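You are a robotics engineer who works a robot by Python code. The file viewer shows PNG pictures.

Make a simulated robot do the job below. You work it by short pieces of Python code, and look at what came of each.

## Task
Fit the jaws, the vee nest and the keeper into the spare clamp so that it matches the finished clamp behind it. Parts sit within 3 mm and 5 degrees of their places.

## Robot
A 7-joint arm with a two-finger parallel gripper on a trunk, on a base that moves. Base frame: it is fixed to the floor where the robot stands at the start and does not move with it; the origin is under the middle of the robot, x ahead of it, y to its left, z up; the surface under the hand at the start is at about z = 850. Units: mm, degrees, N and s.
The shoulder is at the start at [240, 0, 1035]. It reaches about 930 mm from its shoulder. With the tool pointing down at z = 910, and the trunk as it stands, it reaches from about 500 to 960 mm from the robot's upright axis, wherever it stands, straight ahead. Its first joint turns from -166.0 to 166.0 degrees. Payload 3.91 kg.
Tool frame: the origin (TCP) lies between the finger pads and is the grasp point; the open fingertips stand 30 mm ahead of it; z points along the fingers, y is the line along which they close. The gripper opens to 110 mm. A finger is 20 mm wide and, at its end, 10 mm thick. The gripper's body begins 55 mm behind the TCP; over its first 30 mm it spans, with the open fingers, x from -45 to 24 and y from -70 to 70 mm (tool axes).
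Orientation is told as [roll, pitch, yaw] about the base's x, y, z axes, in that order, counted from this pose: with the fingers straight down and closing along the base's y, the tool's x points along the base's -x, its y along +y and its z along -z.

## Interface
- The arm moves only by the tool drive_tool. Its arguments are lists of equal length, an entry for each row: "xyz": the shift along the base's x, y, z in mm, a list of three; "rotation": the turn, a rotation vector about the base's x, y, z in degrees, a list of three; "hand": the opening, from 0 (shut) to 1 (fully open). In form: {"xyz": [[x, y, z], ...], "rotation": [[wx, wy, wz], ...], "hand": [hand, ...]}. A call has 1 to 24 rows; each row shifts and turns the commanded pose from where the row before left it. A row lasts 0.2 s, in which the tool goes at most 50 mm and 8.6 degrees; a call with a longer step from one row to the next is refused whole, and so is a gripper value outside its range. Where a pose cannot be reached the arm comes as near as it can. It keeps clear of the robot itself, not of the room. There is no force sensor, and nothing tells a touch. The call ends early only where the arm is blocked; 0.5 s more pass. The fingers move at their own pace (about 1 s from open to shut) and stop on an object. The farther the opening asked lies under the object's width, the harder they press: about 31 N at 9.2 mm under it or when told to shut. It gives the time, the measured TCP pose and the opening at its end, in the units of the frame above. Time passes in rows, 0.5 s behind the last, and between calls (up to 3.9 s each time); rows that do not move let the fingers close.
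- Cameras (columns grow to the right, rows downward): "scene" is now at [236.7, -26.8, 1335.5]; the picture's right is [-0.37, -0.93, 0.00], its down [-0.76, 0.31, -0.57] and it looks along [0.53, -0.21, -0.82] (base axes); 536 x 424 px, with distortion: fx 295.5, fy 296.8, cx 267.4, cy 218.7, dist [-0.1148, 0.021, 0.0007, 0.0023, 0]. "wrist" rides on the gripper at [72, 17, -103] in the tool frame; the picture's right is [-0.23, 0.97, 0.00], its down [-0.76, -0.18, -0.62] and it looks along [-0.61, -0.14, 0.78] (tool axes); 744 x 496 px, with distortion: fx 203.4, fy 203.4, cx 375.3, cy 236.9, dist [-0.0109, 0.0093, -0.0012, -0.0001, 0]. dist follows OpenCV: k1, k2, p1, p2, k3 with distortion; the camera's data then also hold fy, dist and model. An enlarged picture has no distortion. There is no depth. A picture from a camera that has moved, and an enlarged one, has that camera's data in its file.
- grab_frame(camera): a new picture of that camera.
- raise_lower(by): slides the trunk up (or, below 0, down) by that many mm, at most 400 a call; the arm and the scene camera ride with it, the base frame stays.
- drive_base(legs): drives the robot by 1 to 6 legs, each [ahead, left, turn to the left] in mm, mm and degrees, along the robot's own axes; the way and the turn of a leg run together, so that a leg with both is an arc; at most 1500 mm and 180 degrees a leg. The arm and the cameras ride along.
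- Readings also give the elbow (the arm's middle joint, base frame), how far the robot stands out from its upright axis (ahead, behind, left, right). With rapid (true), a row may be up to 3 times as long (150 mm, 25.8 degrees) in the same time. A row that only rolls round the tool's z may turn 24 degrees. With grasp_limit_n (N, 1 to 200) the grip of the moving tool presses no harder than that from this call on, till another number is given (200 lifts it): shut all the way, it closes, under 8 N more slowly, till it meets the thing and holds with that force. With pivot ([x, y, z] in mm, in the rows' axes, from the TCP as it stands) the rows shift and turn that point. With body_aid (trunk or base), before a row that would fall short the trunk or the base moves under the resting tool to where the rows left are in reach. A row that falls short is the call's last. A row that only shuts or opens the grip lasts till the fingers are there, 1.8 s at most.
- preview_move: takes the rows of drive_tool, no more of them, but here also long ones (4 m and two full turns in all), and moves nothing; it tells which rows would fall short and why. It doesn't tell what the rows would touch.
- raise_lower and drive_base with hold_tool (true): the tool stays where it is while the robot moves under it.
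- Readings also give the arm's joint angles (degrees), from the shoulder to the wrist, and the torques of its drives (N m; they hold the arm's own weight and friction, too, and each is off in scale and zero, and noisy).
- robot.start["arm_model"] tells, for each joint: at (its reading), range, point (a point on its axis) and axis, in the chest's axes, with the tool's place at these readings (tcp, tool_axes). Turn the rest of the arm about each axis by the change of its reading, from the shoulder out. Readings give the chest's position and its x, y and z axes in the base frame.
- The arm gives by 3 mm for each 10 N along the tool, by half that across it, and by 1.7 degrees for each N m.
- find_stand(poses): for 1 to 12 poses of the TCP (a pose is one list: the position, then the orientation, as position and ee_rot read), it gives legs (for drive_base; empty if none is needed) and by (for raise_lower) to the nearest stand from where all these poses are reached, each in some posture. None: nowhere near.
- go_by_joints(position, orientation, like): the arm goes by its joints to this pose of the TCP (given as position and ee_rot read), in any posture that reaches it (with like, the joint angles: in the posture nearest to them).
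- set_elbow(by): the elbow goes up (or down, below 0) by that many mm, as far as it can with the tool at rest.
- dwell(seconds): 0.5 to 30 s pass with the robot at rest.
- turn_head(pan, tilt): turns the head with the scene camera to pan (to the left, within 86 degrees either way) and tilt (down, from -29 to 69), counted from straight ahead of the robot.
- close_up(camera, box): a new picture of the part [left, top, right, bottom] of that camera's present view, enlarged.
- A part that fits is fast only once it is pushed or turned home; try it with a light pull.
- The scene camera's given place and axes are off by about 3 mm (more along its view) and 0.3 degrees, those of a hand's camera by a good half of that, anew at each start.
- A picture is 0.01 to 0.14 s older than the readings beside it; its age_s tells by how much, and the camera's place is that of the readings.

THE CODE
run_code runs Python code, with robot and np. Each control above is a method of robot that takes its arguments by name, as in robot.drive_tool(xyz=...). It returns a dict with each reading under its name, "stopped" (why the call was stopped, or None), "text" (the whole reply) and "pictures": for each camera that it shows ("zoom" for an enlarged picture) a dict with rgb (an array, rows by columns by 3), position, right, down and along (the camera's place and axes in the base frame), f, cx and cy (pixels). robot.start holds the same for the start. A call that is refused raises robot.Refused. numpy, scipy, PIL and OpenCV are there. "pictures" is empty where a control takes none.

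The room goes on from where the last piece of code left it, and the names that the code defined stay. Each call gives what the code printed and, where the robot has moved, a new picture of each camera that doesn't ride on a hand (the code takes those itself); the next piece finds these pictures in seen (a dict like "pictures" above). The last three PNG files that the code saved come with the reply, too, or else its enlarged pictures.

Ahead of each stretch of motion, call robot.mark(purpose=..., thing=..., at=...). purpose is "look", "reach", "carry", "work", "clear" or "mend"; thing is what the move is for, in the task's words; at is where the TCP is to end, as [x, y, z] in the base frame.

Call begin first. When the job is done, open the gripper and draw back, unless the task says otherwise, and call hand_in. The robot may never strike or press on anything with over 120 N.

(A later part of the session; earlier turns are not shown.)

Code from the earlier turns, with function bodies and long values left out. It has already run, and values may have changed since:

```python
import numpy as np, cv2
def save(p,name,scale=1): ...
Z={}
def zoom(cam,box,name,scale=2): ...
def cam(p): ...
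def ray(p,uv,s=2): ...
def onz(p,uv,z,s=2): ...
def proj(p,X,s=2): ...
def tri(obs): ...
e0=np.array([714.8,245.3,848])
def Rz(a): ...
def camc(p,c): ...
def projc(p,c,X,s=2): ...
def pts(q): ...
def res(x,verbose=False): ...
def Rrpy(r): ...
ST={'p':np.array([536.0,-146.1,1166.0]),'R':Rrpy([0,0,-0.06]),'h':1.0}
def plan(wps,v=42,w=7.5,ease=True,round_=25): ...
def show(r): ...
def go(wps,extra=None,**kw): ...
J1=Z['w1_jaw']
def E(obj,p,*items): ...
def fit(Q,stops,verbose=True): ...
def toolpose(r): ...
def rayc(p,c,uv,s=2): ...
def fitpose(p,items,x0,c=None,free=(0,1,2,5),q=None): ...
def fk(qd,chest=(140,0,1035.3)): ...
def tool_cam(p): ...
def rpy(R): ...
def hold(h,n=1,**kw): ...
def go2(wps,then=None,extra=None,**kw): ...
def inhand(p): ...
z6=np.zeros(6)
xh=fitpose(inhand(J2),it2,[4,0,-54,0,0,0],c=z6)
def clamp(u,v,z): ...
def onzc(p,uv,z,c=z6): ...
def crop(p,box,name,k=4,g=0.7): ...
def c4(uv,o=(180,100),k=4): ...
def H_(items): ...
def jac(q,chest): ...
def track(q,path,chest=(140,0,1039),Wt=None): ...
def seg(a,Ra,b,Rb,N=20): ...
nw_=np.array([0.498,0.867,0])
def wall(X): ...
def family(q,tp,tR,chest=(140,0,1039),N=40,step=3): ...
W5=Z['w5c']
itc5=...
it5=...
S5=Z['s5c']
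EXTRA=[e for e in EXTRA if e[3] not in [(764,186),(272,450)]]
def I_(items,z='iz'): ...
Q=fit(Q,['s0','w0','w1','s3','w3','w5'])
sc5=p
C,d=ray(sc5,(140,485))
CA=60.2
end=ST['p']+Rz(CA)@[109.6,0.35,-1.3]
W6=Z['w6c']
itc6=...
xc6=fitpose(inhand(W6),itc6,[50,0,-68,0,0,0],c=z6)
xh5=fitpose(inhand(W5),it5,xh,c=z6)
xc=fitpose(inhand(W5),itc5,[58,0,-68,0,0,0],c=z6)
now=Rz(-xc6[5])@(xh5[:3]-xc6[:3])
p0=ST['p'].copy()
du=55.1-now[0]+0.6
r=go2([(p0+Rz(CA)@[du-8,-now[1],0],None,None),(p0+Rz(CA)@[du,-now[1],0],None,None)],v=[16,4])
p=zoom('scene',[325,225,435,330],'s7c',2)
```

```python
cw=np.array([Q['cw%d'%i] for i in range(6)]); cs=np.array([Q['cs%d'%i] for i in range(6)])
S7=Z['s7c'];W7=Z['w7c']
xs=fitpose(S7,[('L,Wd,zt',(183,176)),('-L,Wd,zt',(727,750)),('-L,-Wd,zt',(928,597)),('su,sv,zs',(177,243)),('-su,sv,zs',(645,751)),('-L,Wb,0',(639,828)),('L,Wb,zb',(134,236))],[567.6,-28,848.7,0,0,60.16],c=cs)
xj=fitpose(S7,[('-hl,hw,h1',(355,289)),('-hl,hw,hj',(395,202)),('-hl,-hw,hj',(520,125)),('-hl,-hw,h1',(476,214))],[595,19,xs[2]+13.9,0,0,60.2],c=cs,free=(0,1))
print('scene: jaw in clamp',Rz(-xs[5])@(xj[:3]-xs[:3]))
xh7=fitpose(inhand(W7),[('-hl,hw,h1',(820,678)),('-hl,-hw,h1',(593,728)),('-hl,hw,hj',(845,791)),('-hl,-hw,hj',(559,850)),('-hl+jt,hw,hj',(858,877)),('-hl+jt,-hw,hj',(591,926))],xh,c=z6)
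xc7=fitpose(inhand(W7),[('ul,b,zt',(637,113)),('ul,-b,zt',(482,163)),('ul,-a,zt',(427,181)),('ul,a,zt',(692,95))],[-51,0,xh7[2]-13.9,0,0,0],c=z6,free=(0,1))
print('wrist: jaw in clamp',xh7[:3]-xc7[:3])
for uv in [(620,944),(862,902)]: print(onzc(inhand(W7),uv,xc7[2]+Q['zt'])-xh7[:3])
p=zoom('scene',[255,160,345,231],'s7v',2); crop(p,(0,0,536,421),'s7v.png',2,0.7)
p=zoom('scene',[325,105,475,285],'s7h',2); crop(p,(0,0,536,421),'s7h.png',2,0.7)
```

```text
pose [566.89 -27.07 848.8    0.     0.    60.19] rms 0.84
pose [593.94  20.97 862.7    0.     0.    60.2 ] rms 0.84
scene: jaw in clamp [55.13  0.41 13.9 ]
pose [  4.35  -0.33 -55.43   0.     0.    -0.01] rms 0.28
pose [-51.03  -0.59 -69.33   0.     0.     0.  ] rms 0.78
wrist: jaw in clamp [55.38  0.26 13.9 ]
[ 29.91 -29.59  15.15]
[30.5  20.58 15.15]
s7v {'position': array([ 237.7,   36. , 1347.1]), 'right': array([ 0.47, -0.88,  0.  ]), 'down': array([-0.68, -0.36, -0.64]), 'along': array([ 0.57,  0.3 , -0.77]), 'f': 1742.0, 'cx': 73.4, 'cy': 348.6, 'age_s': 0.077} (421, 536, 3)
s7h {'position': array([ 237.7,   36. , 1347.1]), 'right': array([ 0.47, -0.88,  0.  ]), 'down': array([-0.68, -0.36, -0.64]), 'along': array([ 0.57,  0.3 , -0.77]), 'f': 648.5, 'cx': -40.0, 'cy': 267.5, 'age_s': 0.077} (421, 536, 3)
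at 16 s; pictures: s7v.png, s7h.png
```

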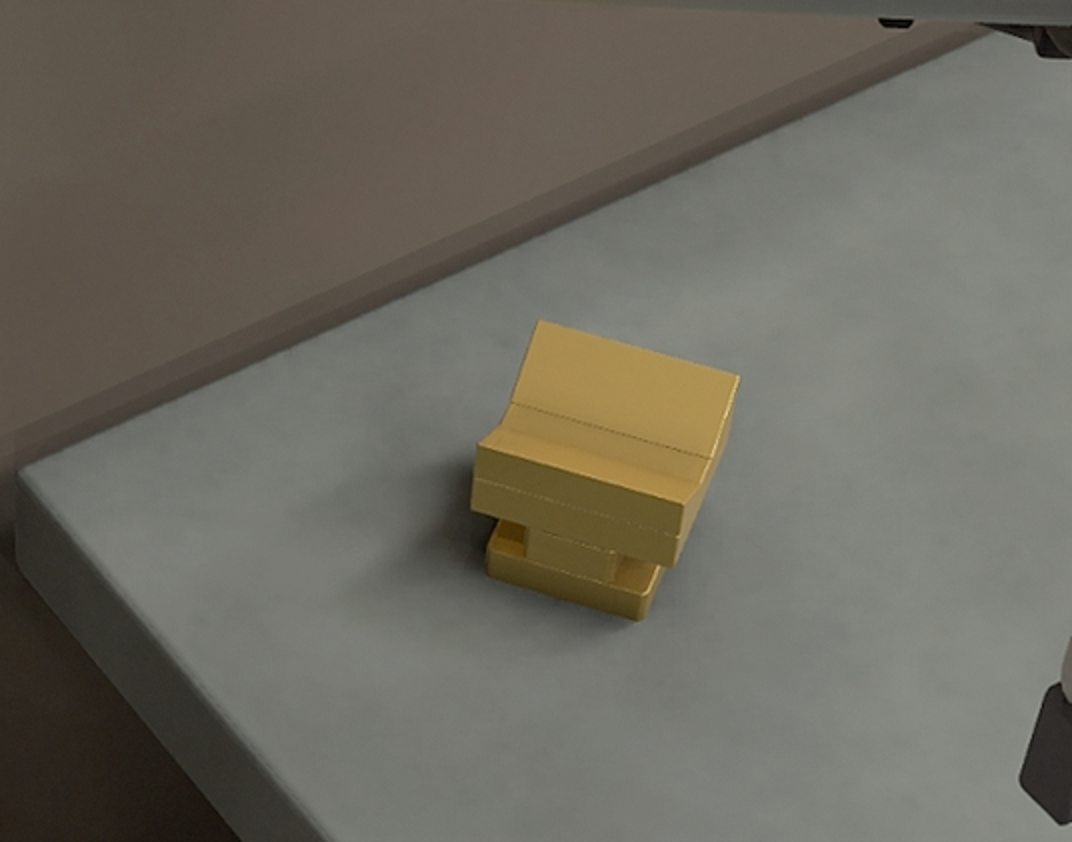

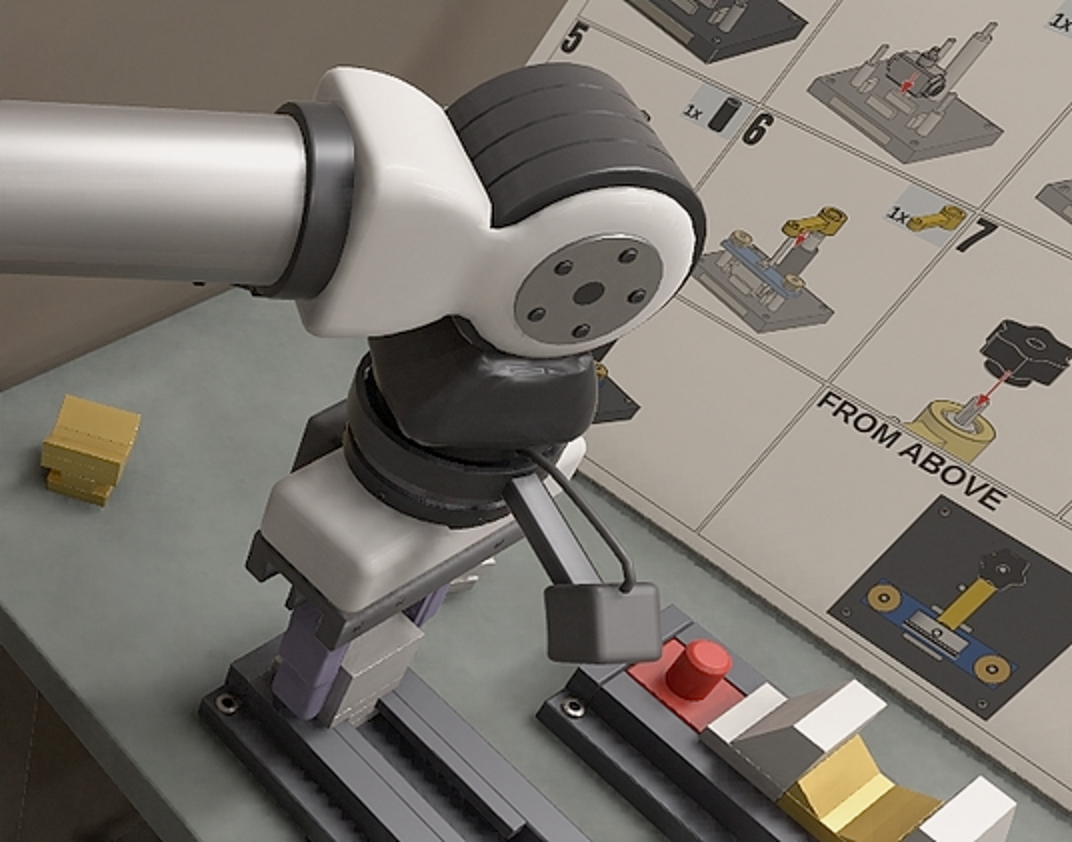

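```python
V7=Z['s7v']
xv=fitpose(V7,[('hl,hw,hv',(539,320)),('hl,-hw,hv',(740,377)),('-hl,hw,hv',(477,444)),('-hl,-hw,hv',(686,505)),('-hl,hw,h1',(471,511)),('-hl,-hw,h1',(674,568)),('-fl,fw,0',(486,574)),('-fl,-fw,0',(643,622))],[681,169,xs[2],0,0,5.4],c=cs,free=(0,1,5))
print('vee rel. clamp',xv[:3]-xs[:3], 'bundle',Q['vx']-Q['sx'],Q['vy']-Q['sy'])
for uv in [(22,468),(995,33)]: X=onzc(V7,uv,xs[2],cs); print('edge',X,(X-xv[:3])@nw_)
VP=np.array([569.2,-26.6,846.3])+[*(xv[:2]-xs[:2]),0]; print(VP)
qn=ST['r']['joint angles']; p0=ST['p']
path=seg(p0,Rz(60),p0+[0,0,48],Rz(60),3)+seg(p0+[0,0,48],Rz(60),VP+[-8,-14,105],Rz(8),8)+seg(VP+[-8,-14,105],Rz(8),VP+[0,0,48.5],Rz(5.4),3)
for q in track(qn,path,(140,0,1040)):
    X=fk(q,(140,0,1040))[2]; print(q,X[3],wall(X[3]).round(),((X[3]-e0)@[0.867,-0.498,0]).round(),wall(X[4]).round(),wall(X[5]).round())
```

```text
pose [680.73 169.74 848.8    0.     0.     5.54] rms 0.44
vee rel. clamp [113.84 196.81   0.  ] bundle 113.8133048730715 196.7790530820058
edge [644.78 275.55 848.8 ] 73.83520664858504
edge [861.76 150.47 848.8 ] 73.4452420122483
[683.04 170.21 846.3 ]
[-70.75 105.7   80.23 130.12  71.78  87.17  59.72] [ 386.59  314.14 1143.19] 109.0 -319.0 138.0 262.0
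[-70.95 106.63  78.03 129.29  69.67  88.43  60.19] [ 384.54  312.76 1150.05] 111.0 -320.0 140.0 262.0
[-71.12 107.56  75.91 128.34  67.63  89.71  60.64] [ 382.64  311.18 1156.78] 113.0 -321.0 142.0 262.0
[-72.12 105.8   76.2  126.44  69.18  91.32  70.02] [ 378.28  316.93 1146.1 ] 110.0 -327.0 132.0 242.0
[-72.97 104.19  76.49 124.37  70.69  92.79  79.43] [ 374.47  321.67 1136.25] 108.0 -333.0 124.0 222.0
[-73.66 102.74  76.76 122.15  72.16  94.12  88.87] [ 371.3   325.52 1127.26] 107.0 -338.0 115.0 202.0
[-74.19 101.43  77.03 119.77  73.59  95.31  98.35] [ 368.81  328.58 1119.12] 105.0 -341.0 108.0 182.0
[-74.58 100.27  77.28 117.24  74.97  96.38 107.84] [ 367.06  330.94 1111.82] 104.0 -344.0 100.0 162.0
[-74.81  99.24  77.53 114.57  76.31  97.3  117.35] [ 366.06  332.66 1105.34] 103.0 -346.0 92.0 142.0
[-74.9   98.35  77.78 111.74  77.61  98.1  126.88] [ 365.83  333.81 1099.65] 102.0 -347.0 85.0 122.0
[-74.84  97.58  78.02 108.76  78.86  98.77 136.43] [ 366.4   334.44 1094.73] 101.0 -346.0 78.0 102.0
[-75.05  96.13  79.85 108.81  80.86  97.56 137.95] [ 365.78  336.17 1084.61] 100.0 -348.0 75.0 97.0
[-75.21  94.71  81.69 108.68  82.84  96.33 139.52] [ 365.26  337.54 1074.63] 99.0 -349.0 73.0 91.0
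[-75.34  93.31  83.53 108.39  84.8   95.08 141.12] [ 364.84  338.56 1064.78] 98.0 -350.0 70.0 86.0
at 16 s; pictures: none, as the robot has not moved
```

```python
print('floor flange',onz(W7,(1270,50),0), onz(J1,(0,0),0))
wf=robot.grab_frame(camera='wrist')['pictures']['wrist']; crop(wf,(0,0,744,496),'b.png',2,0.6)
def sim(hd,qn,path,p0,R0_):
    c0=np.array([-3.4,0.4,0]); Rb=Rz(hd)
    tob=lambda p,R,h=hd:(Rz(-h)@(np.array(p)-c0)+c0,Rz(-h)@R)
    q=track(qn,[tob(p0,R0_,hd*k/8) for k in range(1,9)],(140,0,1040))[-1]
    for q in [q]+track(q,[tob(p,R) for p,R in path],(140,0,1040)):
        X=(fk(q,(140,0,1040))[2]-c0)@Rb.T+c0; print(q,X[3],wall(X[3]).round(),wall(X[4]).round(),wall(X[5]).round())
p1=p0+[0,0,48]; q1=track(qn,seg(p0,Rz(60),p1,Rz(60),3),(140,0,1040))[-1]
path=seg(p1,Rz(60),VP+[-8,-14,105],Rz(8),4)+seg(VP+[-8,-14,105],Rz(8),VP+[0,0,48.5],Rz(5.4),2)
sim(-25,q1,path,p1,Rz(60))
```

```text
floor flange [133.44 181.93   0.  ] [ 464.85 -704.75    0.  ]
[-105.18  101.45   75.71  120.91   72.77   96.07   76.91] [ 310.62  237.27 1119.97] 213.0 206.0 262.0
[-105.2    99.12   76.33  115.32   75.79   98.23   95.76] [ 311.11  240.26 1105.28] 210.0 191.0 222.0
[-104.69   97.37   76.89  109.14   78.59   99.82  114.71] [ 314.59  241.22 1094.13] 208.0 176.0 182.0
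[-103.65   96.15   77.43  102.36   81.16  100.86  133.76] [ 321.13  240.46 1086.21] 205.0 161.0 142.0
[-102.05   95.39   78.01   94.88   83.49  101.43  152.95] [ 330.85  238.01 1081.13] 203.0 147.0 102.0
[-102.14   93.27   80.24   94.53   85.92   99.45  155.29] [ 330.89  239.45 1066.51] 201.0 143.0 94.0
[-102.12   91.2    82.46   93.8    88.29   97.45  157.72] [ 331.39  240.09 1052.17] 200.0 140.0 86.0
at 16 s; pictures: b.png
```

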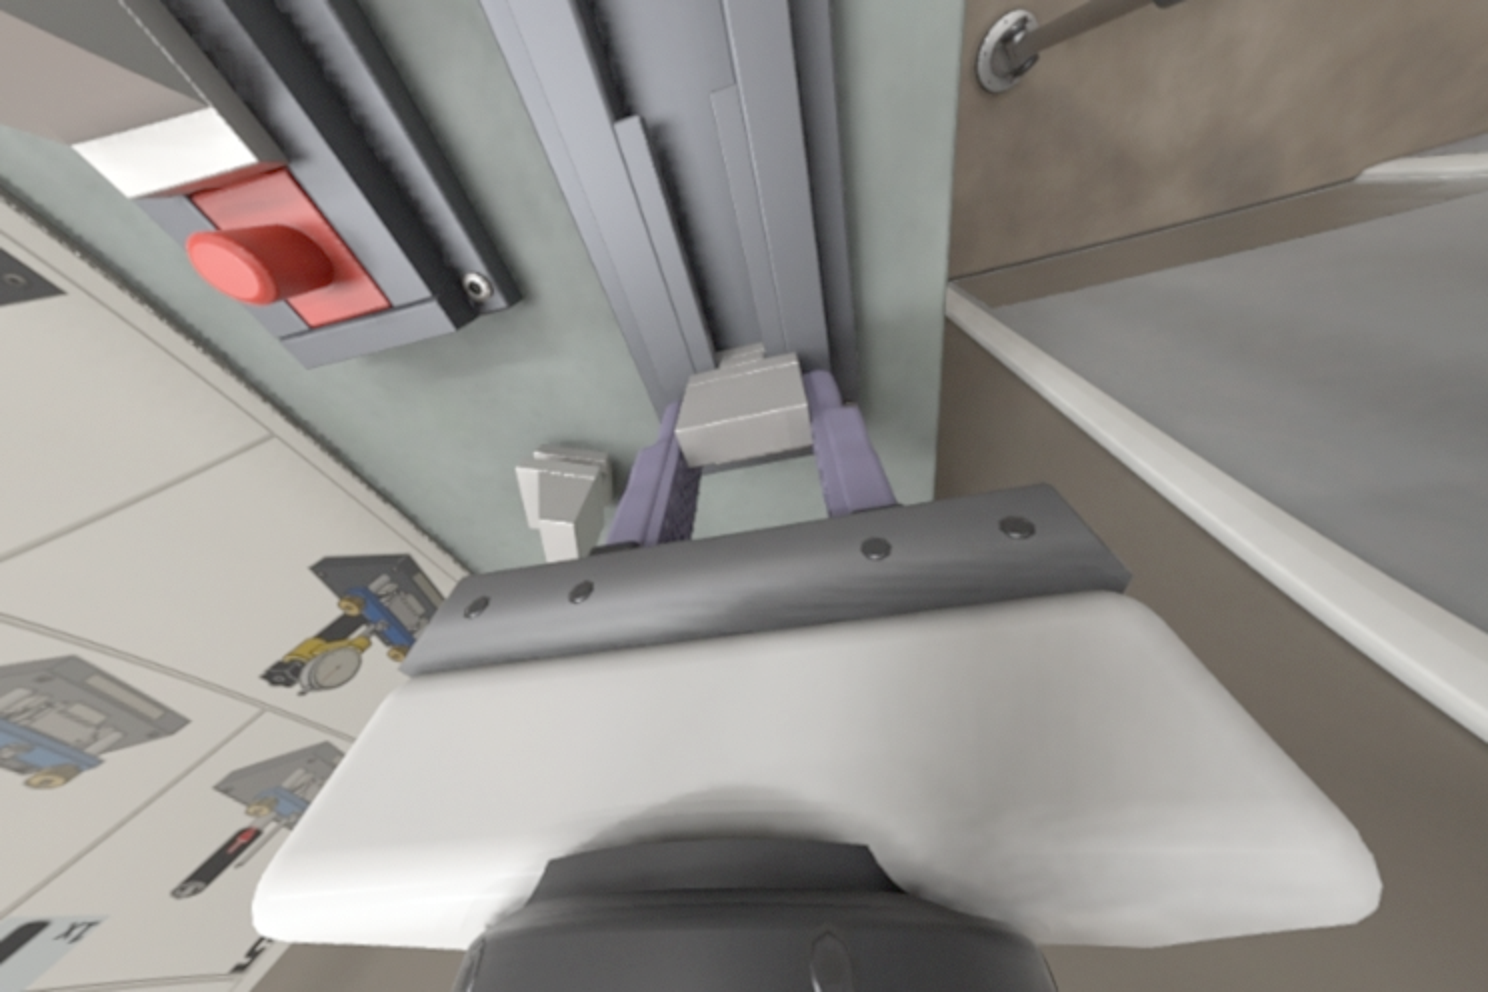

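```python
p0=ST['p'].copy()
robot.mark(purpose='clear',thing='first jaw',at=[float(a) for a in p0+[0,0,48]])
rows,end=plan([(p0+[0,0,48],None,62/110)],v=22)
rows['hand']=[62/110]*len(rows['hand'])
rows={'xyz':[[0,0,0]]+rows['xyz'],'rotation':[[0,0,0]]+rows['rotation'],'hand':[62/110]+rows['hand']}
r=robot.drive_tool(**rows); ST['p'],ST['R'],ST['h']=end; show(r)
pa=zoom('wrist',[280,100,480,233],'w8a',2)
robot.mark(purpose='reach',thing='vee nest',at=[float(a) for a in VP+[0,0,48.5]])
r=robot.drive_base(legs=[[0,0,-20]],hold_tool=True); ST['r']=r; print(r['text']); print('elbow to wall',wall(np.array(r['elbow'])))
pb=zoom('wrist',[280,100,480,233],'w8b',2)
```

```text
{'stopped': None, 't': 17.6, 'position': [593.8, 17.3, 963.3], 'ee_rot': [0.1, 0.0, 60.2], 'width': 61.9, 'joint angles': [-71.0, 107.5, 76.0, 128.2, 67.7, 89.8, 60.5], 'joint torques': [0.65, 15.26, -8.88, -2.99, -0.1, 0.28, -0.01], 'elbow': [382.1, 310.1, 1155.7], 'chest position': [138.5, -0.6, 1040.0]}
w8a {'position': array([ 544.3,  -35.6, 1065.6]), 'right': array([-0.73,  0.68, -0.  ]), 'down': array([0.53, 0.57, 0.62]), 'along': array([ 0.42,  0.45, -0.78]), 'f': 755.1, 'cx': 354.2, 'cy': 511.4, 'age_s': 0.071} (500, 744, 3)
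t: 21.0
position: [592.2, 17.9, 963.1]
ee_rot: [0.0, -0.1, 60.3]
width: 61.9
joint angles: [-99.4, 102.0, 75.1, 123.7, 71.9, 95.3, 73.0]
joint torques: [0.26, 17.15, -9.75, -1.67, -0.05, 0.13, -0.1]
elbow: [323.5, 255.0, 1123.0]
trunk travel left (down, up): [-555.0, 128.0]
robot x, y, heading: [0.0, 1.2, -20.2]
stands out: [610.0, 340.0, 423.0, 340.0]
chest position: [131.9, -48.4, 1039.5]
chest axes: [[0.9393, -0.3431, 0.0], [0.3431, 0.9393, 0.0], [0.0, 0.0, 1.0]]
head pan, tilt: [27.9, 50.0]
elbow to wall 191.45596500000002
w8b {'position': array([ 542.7,  -36.4, 1065.2]), 'right': array([-0.73,  0.68, -0.  ]), 'down': array([0.53, 0.57, 0.62]), 'along': array([ 0.43,  0.46, -0.78]), 'f': 755.1, 'cx': 354.2, 'cy': 511.4, 'age_s': 0.068} (500, 744, 3)
at 21 s; pictures: scene, w8a.png, w8b.png
```

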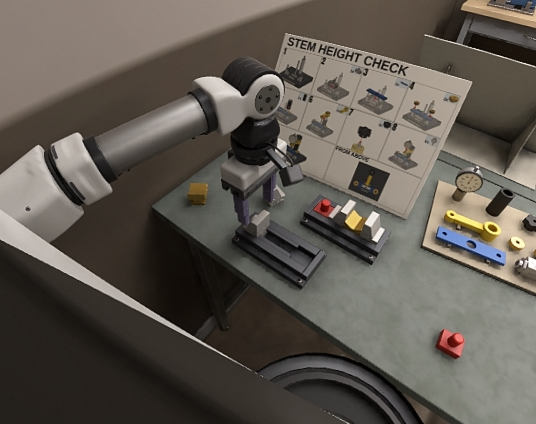

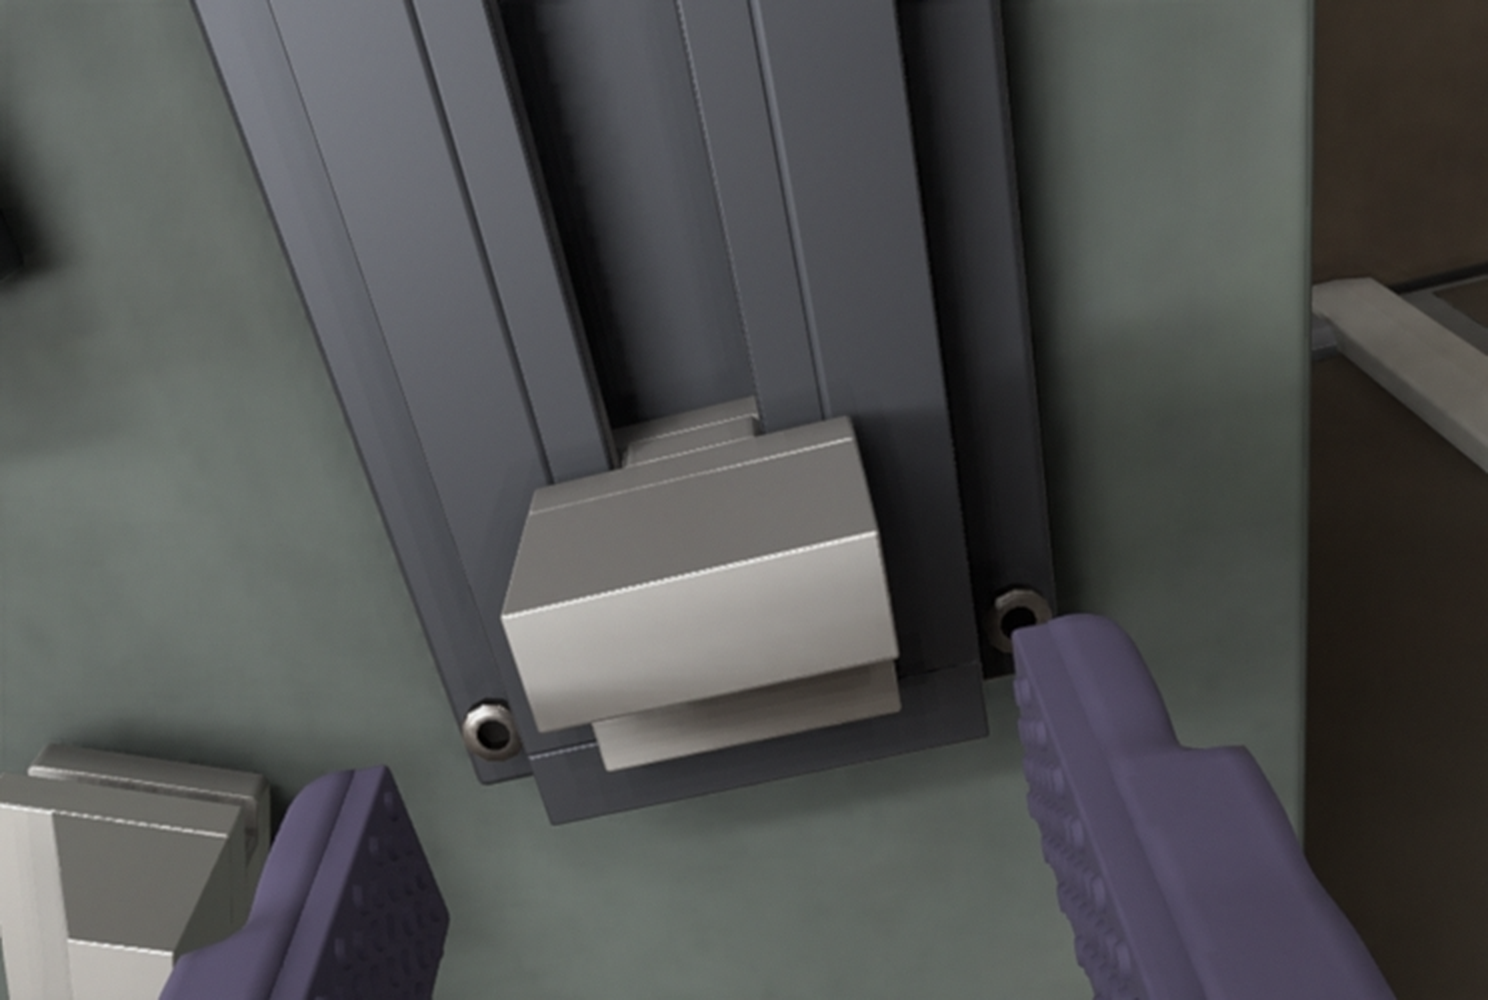

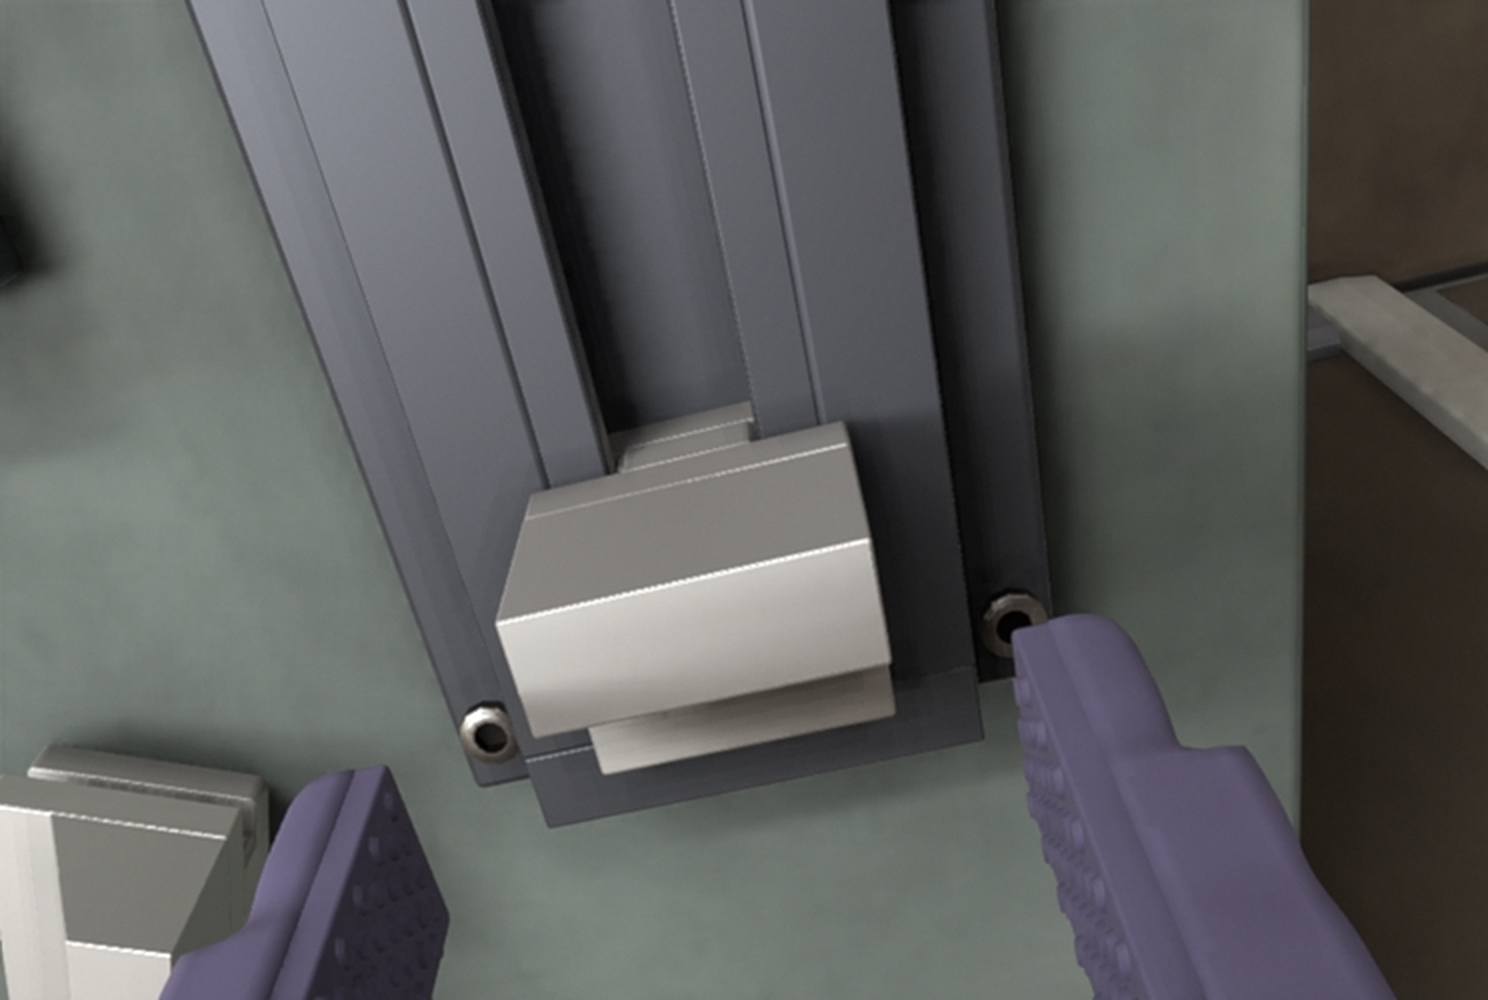

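```python
W8=Z['w8b']
xj=fitpose(inhand(W8),[('-hl,hw,h1',(844,421)),('-hl,-hw,h1',(531,493)),('-hl,hw,hj',(871,539)),('-hl,-hw,hj',(496,622)),('-hl+jt,hw,hj',(891,662)),('-hl+jt,-hw,hj',(533,737)),('hl,hw,h2',(895,714)),('hl,-hw,h2',(603,774))],[4,0,-103,0,0,0],c=z6)
xc=fitpose(inhand(W8),[('L,Wd,zt',(983,739)),('L,-Wd,zt',(549,828)),('su,-sv,zs',(491,737)),('su,sv,zs',(1015,626)),('e,Wd,zt',(974,665)),('e,-Wd,zt',(524,761))],[-51,0,-117,0,0,0],c=z6)
print('jaw in clamp',Rz(-xc[5])@(xj[:3]-xc[:3]), 'clamp cmd frame',ST['p']+ST['R']@xc[:3])
tg=VP+[-0.7,0,34+15+30]
wps=[(ST['p']+[12,22,2],Rz(52),None),(tg+[-10,-18,22],Rz(7),None),(tg,Rz(5.5),None)]
rows,_=plan(wps,v=[35,40,22]); print(len(rows['hand']),robot.preview_move(**rows)['text'])
r=go2(wps,v=[35,40,22]); print(r['text']); print('elbow to wall',wall(np.array(r['elbow'])))
p=zoom('wrist',[300,130,450,230],'w9',2)
p=zoom('scene',[120,60,300,230],'s9',2); crop(p,(0,0,536,421),'s9.png',2,0.7)
```

```text
pose [   3.97    0.14 -101.24    0.      0.     -0.11] rms 0.37
pose [ -50.98   -0.11 -115.2     0.      0.      0.03] rms 0.93
jaw in clamp [54.95  0.23 13.96] clamp cmd frame [568.95 -26.19 848.17]
10 every row is in reach
{'stopped': None, 't': 23.5, 'position': [681.6, 170.9, 924.8], 'ee_rot': [-0.3, -0.1, 5.6], 'width': 61.9, 'joint angles': [-98.1, 95.8, 81.9, 97.0, 82.9, 97.1, 154.5], 'joint torques': [0.66, 21.58, -11.73, -0.26, 0.03, 0.16, -0.07], 'elbow': [333.9, 260.3, 1078.6], 'chest position': [131.8, -48.1, 1037.2]}
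cmd [682.34 170.21 925.3 ] [0.  0.  5.5]
t: 23.5
position: [681.6, 170.9, 924.8]
ee_rot: [-0.3, -0.1, 5.6]
width: 61.9
joint angles: [-98.1, 95.8, 81.9, 97.0, 82.9, 97.1, 154.5]
joint torques: [0.66, 21.58, -11.73, -0.26, 0.03, 0.16, -0.07]
elbow: [333.9, 260.3, 1078.6]
joints allow a turn about the tool's z of: [10.0, -270.0]
trunk travel left (down, up): [-555.0, 128.0]
robot x, y, heading: [0.0, 1.2, -20.2]
stands out: [629.0, 340.0, 456.0, 340.0]
chest position: [131.8, -48.1, 1037.2]
chest axes: [[0.9393, -0.3431, 0.0001], [0.3431, 0.9393, 0.0], [-0.0001, 0.0, 1.0]]
head pan, tilt: [27.9, 50.0]
elbow to wall 181.68166499999998
w9 {'position': array([ 607.2,  182.1, 1026.5]), 'right': array([ 0.13,  0.99, -0.  ]), 'down': array([ 0.77, -0.1 ,  0.62]), 'along': array([ 0.62, -0.08, -0.78]), 'f': 1007.0, 'cx': 373.1, 'cy': 531.8, 'age_s': 0.082} (500, 744, 3)
s9 {'position': array([ 235.9,  -47.7, 1344.9]), 'right': array([ 0.14, -0.99,  0.  ]), 'down': array([-0.76, -0.1 , -0.64]), 'along': array([ 0.64,  0.09, -0.77]), 'f': 688.0, 'cx': 413.1, 'cy': 394.0, 'age_s': 0.087} (421, 536, 3)
at 23 s; pictures: scene, w9.png, s9.png
```

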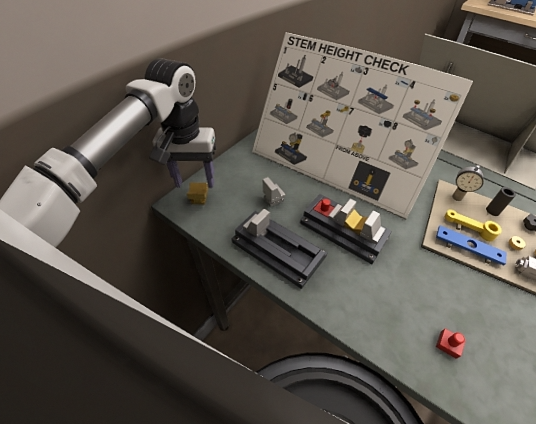

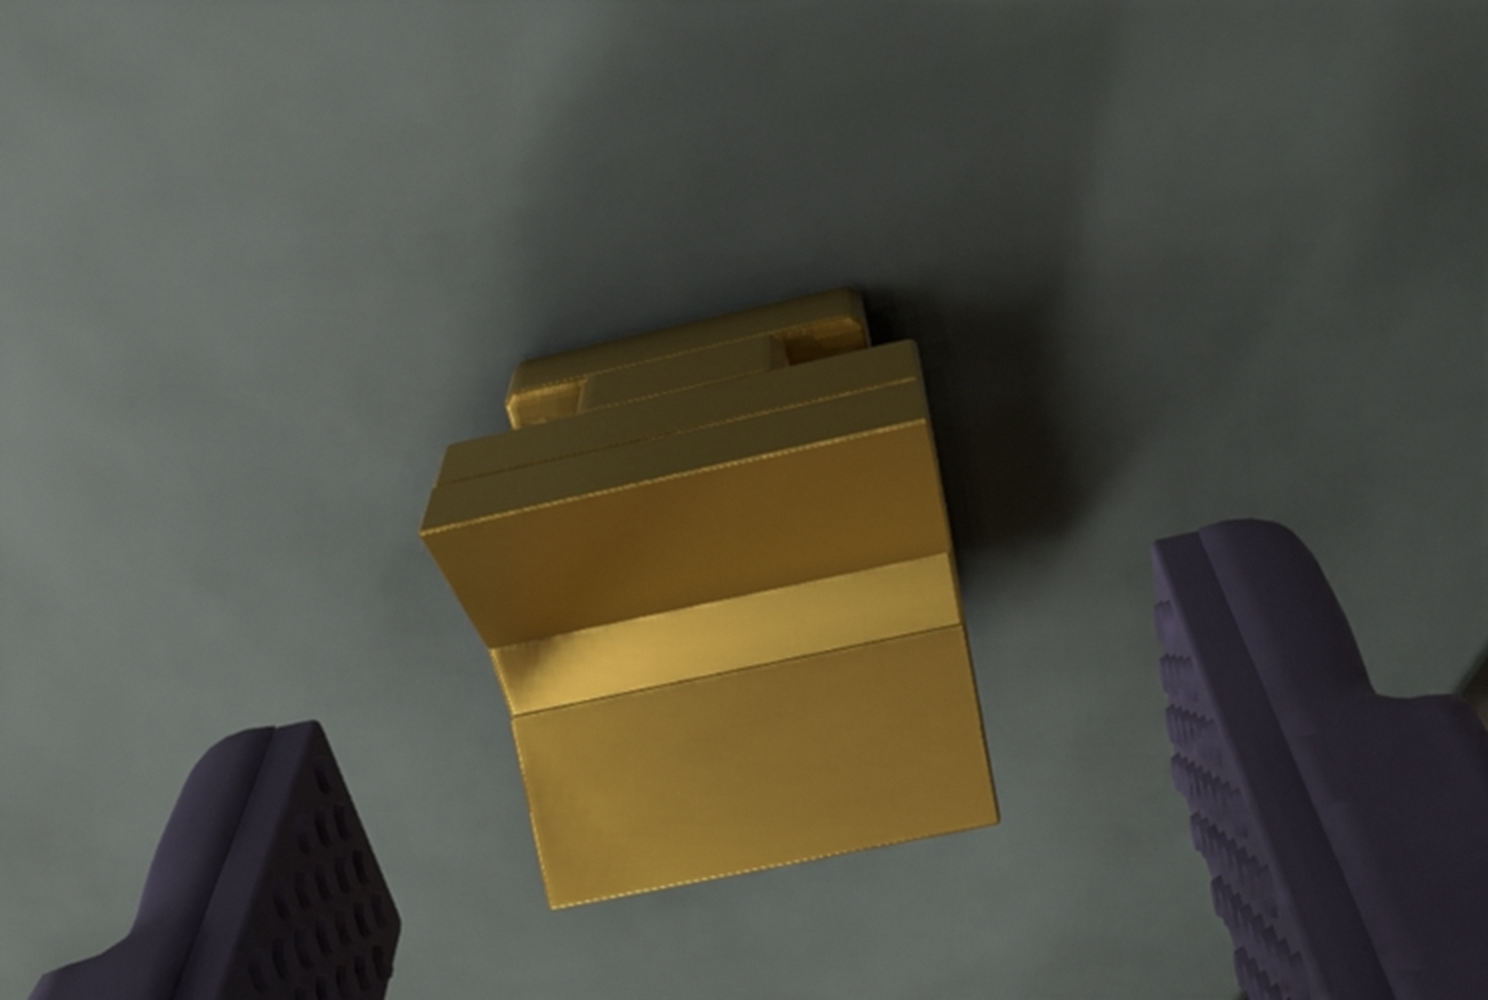

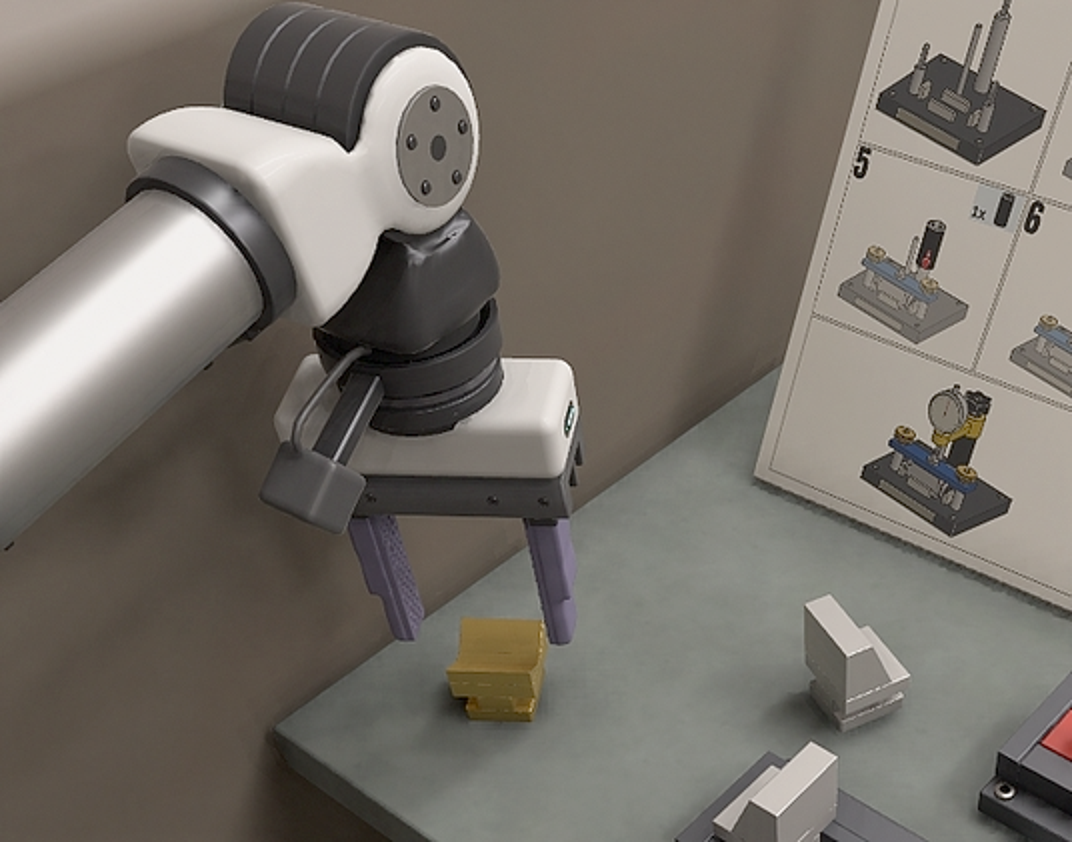

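```python
W9=Z['w9']
itv=[('-hl,hw,h1',(916,338)),('-hl,-hw,h1',(447,444)),('-hl,hw,hv',(929,419)),('-hl,-hw,hv',(419,533)),('hl,hw,hv',(1000,822)),('hl,-hw,hv',(551,910)),('-vb,-hw,h2',(491,650)),('vb,-hw,h2',(511,717)),('-vb,hw,h2',(950,552)),('vb,hw,h2',(963,624)),('-fl,fw,0',(858,285)),('-fl,-fw,0',(516,363))]
fitpose(inhand(W9),itv,[0,0,-79,0,0,0],c=z6,free=range(6))
xv9=fitpose(inhand(W9),itv,[0,0,-79,0,0,0],c=z6)
assert np.abs(xv9[:2]).max()<4
tg=ST['p']+ST['R']@(xv9[:3]+[0,0,48.7]); Rg=Rz(xv9[5])@ST['R']; print(tg)
r=go2([(tg,Rg,None)],then=0.0,v=12)
p=zoom('wrist',[300,130,450,230],'w10',2)
```

```text
pose [  2.11  -2.12 -76.43   0.41   0.02  -0.01] rms 0.65
pose [  2.14  -2.3  -76.47   0.     0.    -0.17] rms 0.76
[684.69 168.12 897.53]
{'stopped': None, 't': 25.7, 'position': [684.3, 168.7, 897.6], 'ee_rot': [-0.2, 0.0, 5.7], 'width': 40.0, 'joint angles': [-97.9, 93.9, 84.1, 97.8, 85.1, 95.1, 153.9], 'joint torques': [0.3, 21.36, -11.64, -0.32, -0.05, 0.17, -0.04], 'elbow': [333.6, 261.1, 1067.6], 'chest position': [131.8, -48.1, 1037.2]}
cmd [684.69 168.12 897.53] [0.   0.   5.33]
w10 {'position': array([608.7, 179.6, 998.4]), 'right': array([ 0.13,  0.99, -0.  ]), 'down': array([ 0.77, -0.1 ,  0.62]), 'along': array([ 0.62, -0.08, -0.78]), 'f': 1007.0, 'cx': 373.1, 'cy': 531.8, 'age_s': 0.064} (500, 744, 3)
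at 26 s; pictures: scene, w10.png
```

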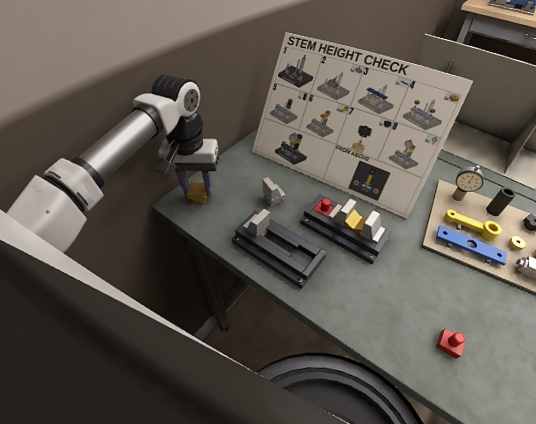

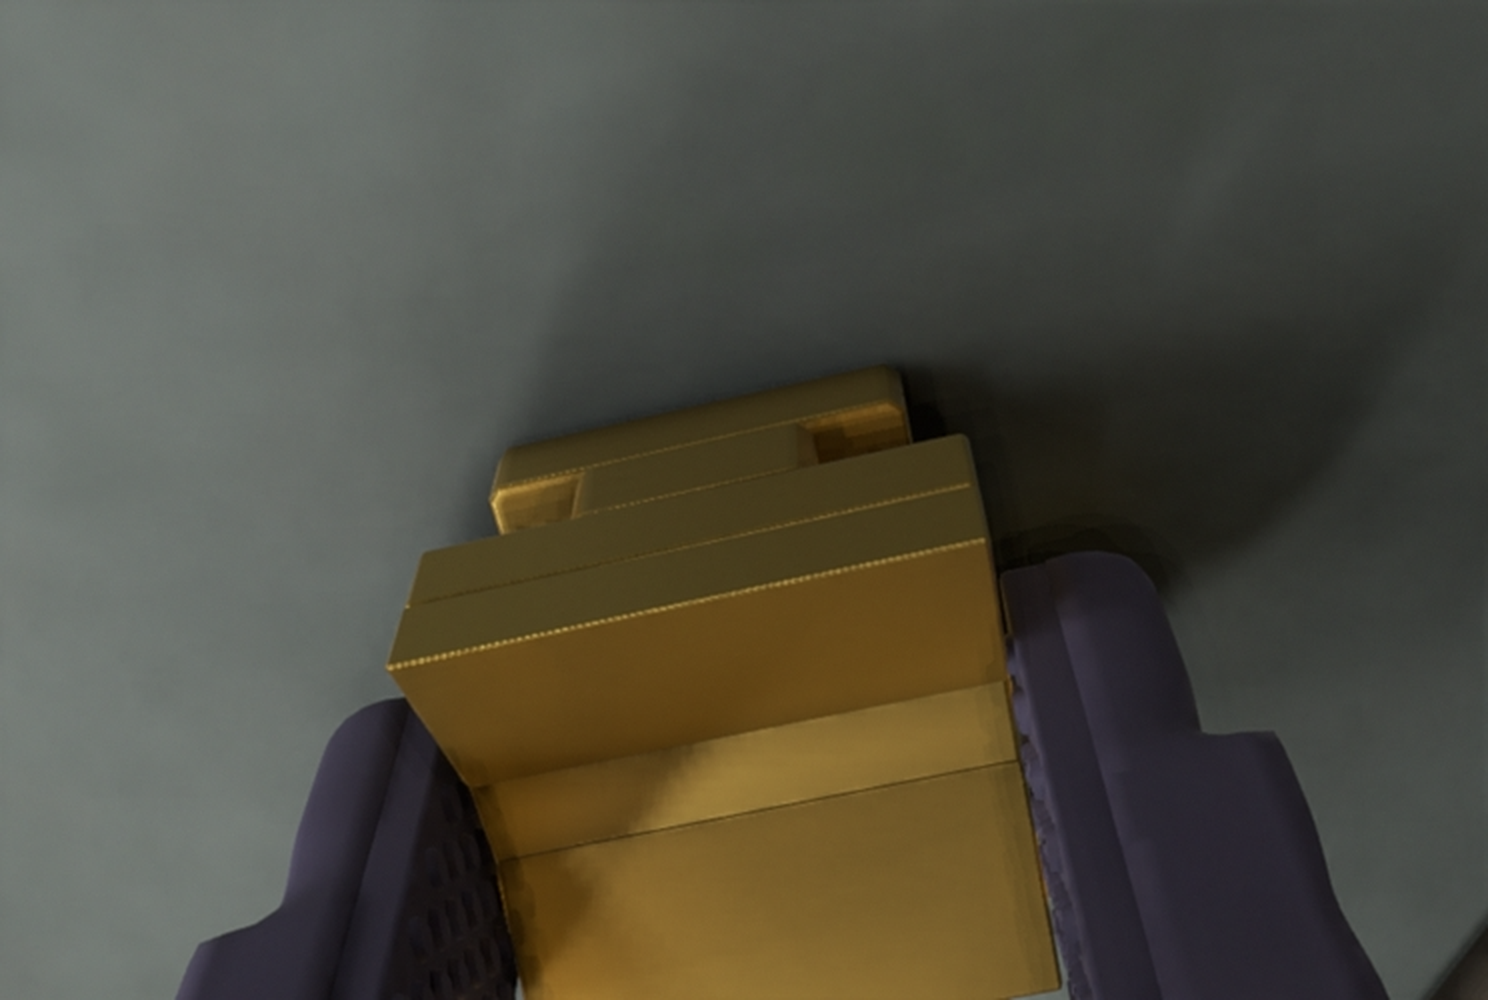

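```python
W10=Z['w10']
itv2=[('-hl,hw,h1',(968,432)),('-hl,-hw,h1',(422,552)),('-hl,hw,hv',(989,539)),('-hl,-hw,hv',(386,667)),('hl,hw,hv',(1061,987)),('-vb,-hw,h2',(472,787)),('vb,-hw,h2',(497,863)),('-vb,hw,h2',(1010,679)),('vb,hw,h2',(1019,760)),('-fl,fw,0',(900,362)),('-fl,-fw,0',(501,449))]
fitpose(inhand(W10),itv2,[0,0,-49,0,0,0],c=z6,free=range(6))
xhv=fitpose(inhand(W10),itv2,[0,0,-49,0,0,0],c=z6)
CL=np.array([568.7,-27.0,848.0]); CA=60.2; uw=-54.4
Rf=Rz(CA-xhv[5])
def tcp_for(u,z,x,R): return clamp(u,0,z)-R@x[:3]
p0=ST['p'].copy()
tg=tcp_for(uw,39,xhv,Rf)
wps=[(p0+[-1,-2,28],None,None),(tcp_for(195,72,xhv,Rf),Rz(14),None),(tcp_for(120,85,xhv,Rf),Rz(32),None),(tcp_for(10,83,xhv,Rf),Rz(56),None),(tcp_for(-42,66,xhv,Rf),Rf,None),(tg+[0,0,11],None,None),(tg,None,None)]
vv=[22,35,42,42,34,24,16]
rows,_=plan(wps,v=vv); print(len(rows['hand']),robot.preview_move(**rows)['text'])
robot.mark(purpose='carry',thing='vee nest',at=[float(a) for a in tcp_for(19.2,13.9,xhv,Rf)])
r=go2(wps,v=vv)
p=zoom('wrist',[300,115,450,215],'w11',2); crop(p,(0,0,744,500),'w11.png',2,0.6)
p=zoom('scene',[225,200,335,290],'s11',2); crop(p,(0,0,536,421),'s11.png',2,0.7)
```

```text
pose [ -0.33   0.2  -49.12   0.58   0.12  -0.01] rms 0.69
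pose [ -0.23  -0.06 -49.2    0.     0.    -0.26] rms 0.87
13 every row is in reach
{'stopped': None, 't': 28.6, 'position': [541.4, -74.5, 935.4], 'ee_rot': [-0.1, -0.2, 60.5], 'width': 40.0, 'joint angles': [-93.5, 106.5, 76.7, 136.7, 69.4, 86.8, 54.9], 'joint torques': [0.11, 14.5, -10.22, -3.32, -0.03, 0.14, 0.04], 'elbow': [357.2, 236.2, 1148.1], 'chest position': [132.1, -48.1, 1037.6]}
cmd [541.72 -73.97 936.2 ] [ 0.    0.   60.46]
w11 {'position': array([ 491.2, -128.8, 1036.6]), 'right': array([-0.74,  0.68,  0.  ]), 'down': array([0.53, 0.57, 0.63]), 'along': array([ 0.42,  0.46, -0.78]), 'f': 1007.0, 'cx': 373.1, 'cy': 606.3, 'age_s': 0.061} (500, 744, 3)
s11 {'position': array([ 236.3,  -47.7, 1345.2]), 'right': array([ 0.14, -0.99,  0.  ]), 'down': array([-0.76, -0.1 , -0.64]), 'along': array([ 0.64,  0.09, -0.77]), 'f': 1376.1, 'cx': 208.6, 'cy': 87.0, 'age_s': 0.066} (421, 536, 3)
at 29 s; pictures: scene, w11.png, s11.png
```

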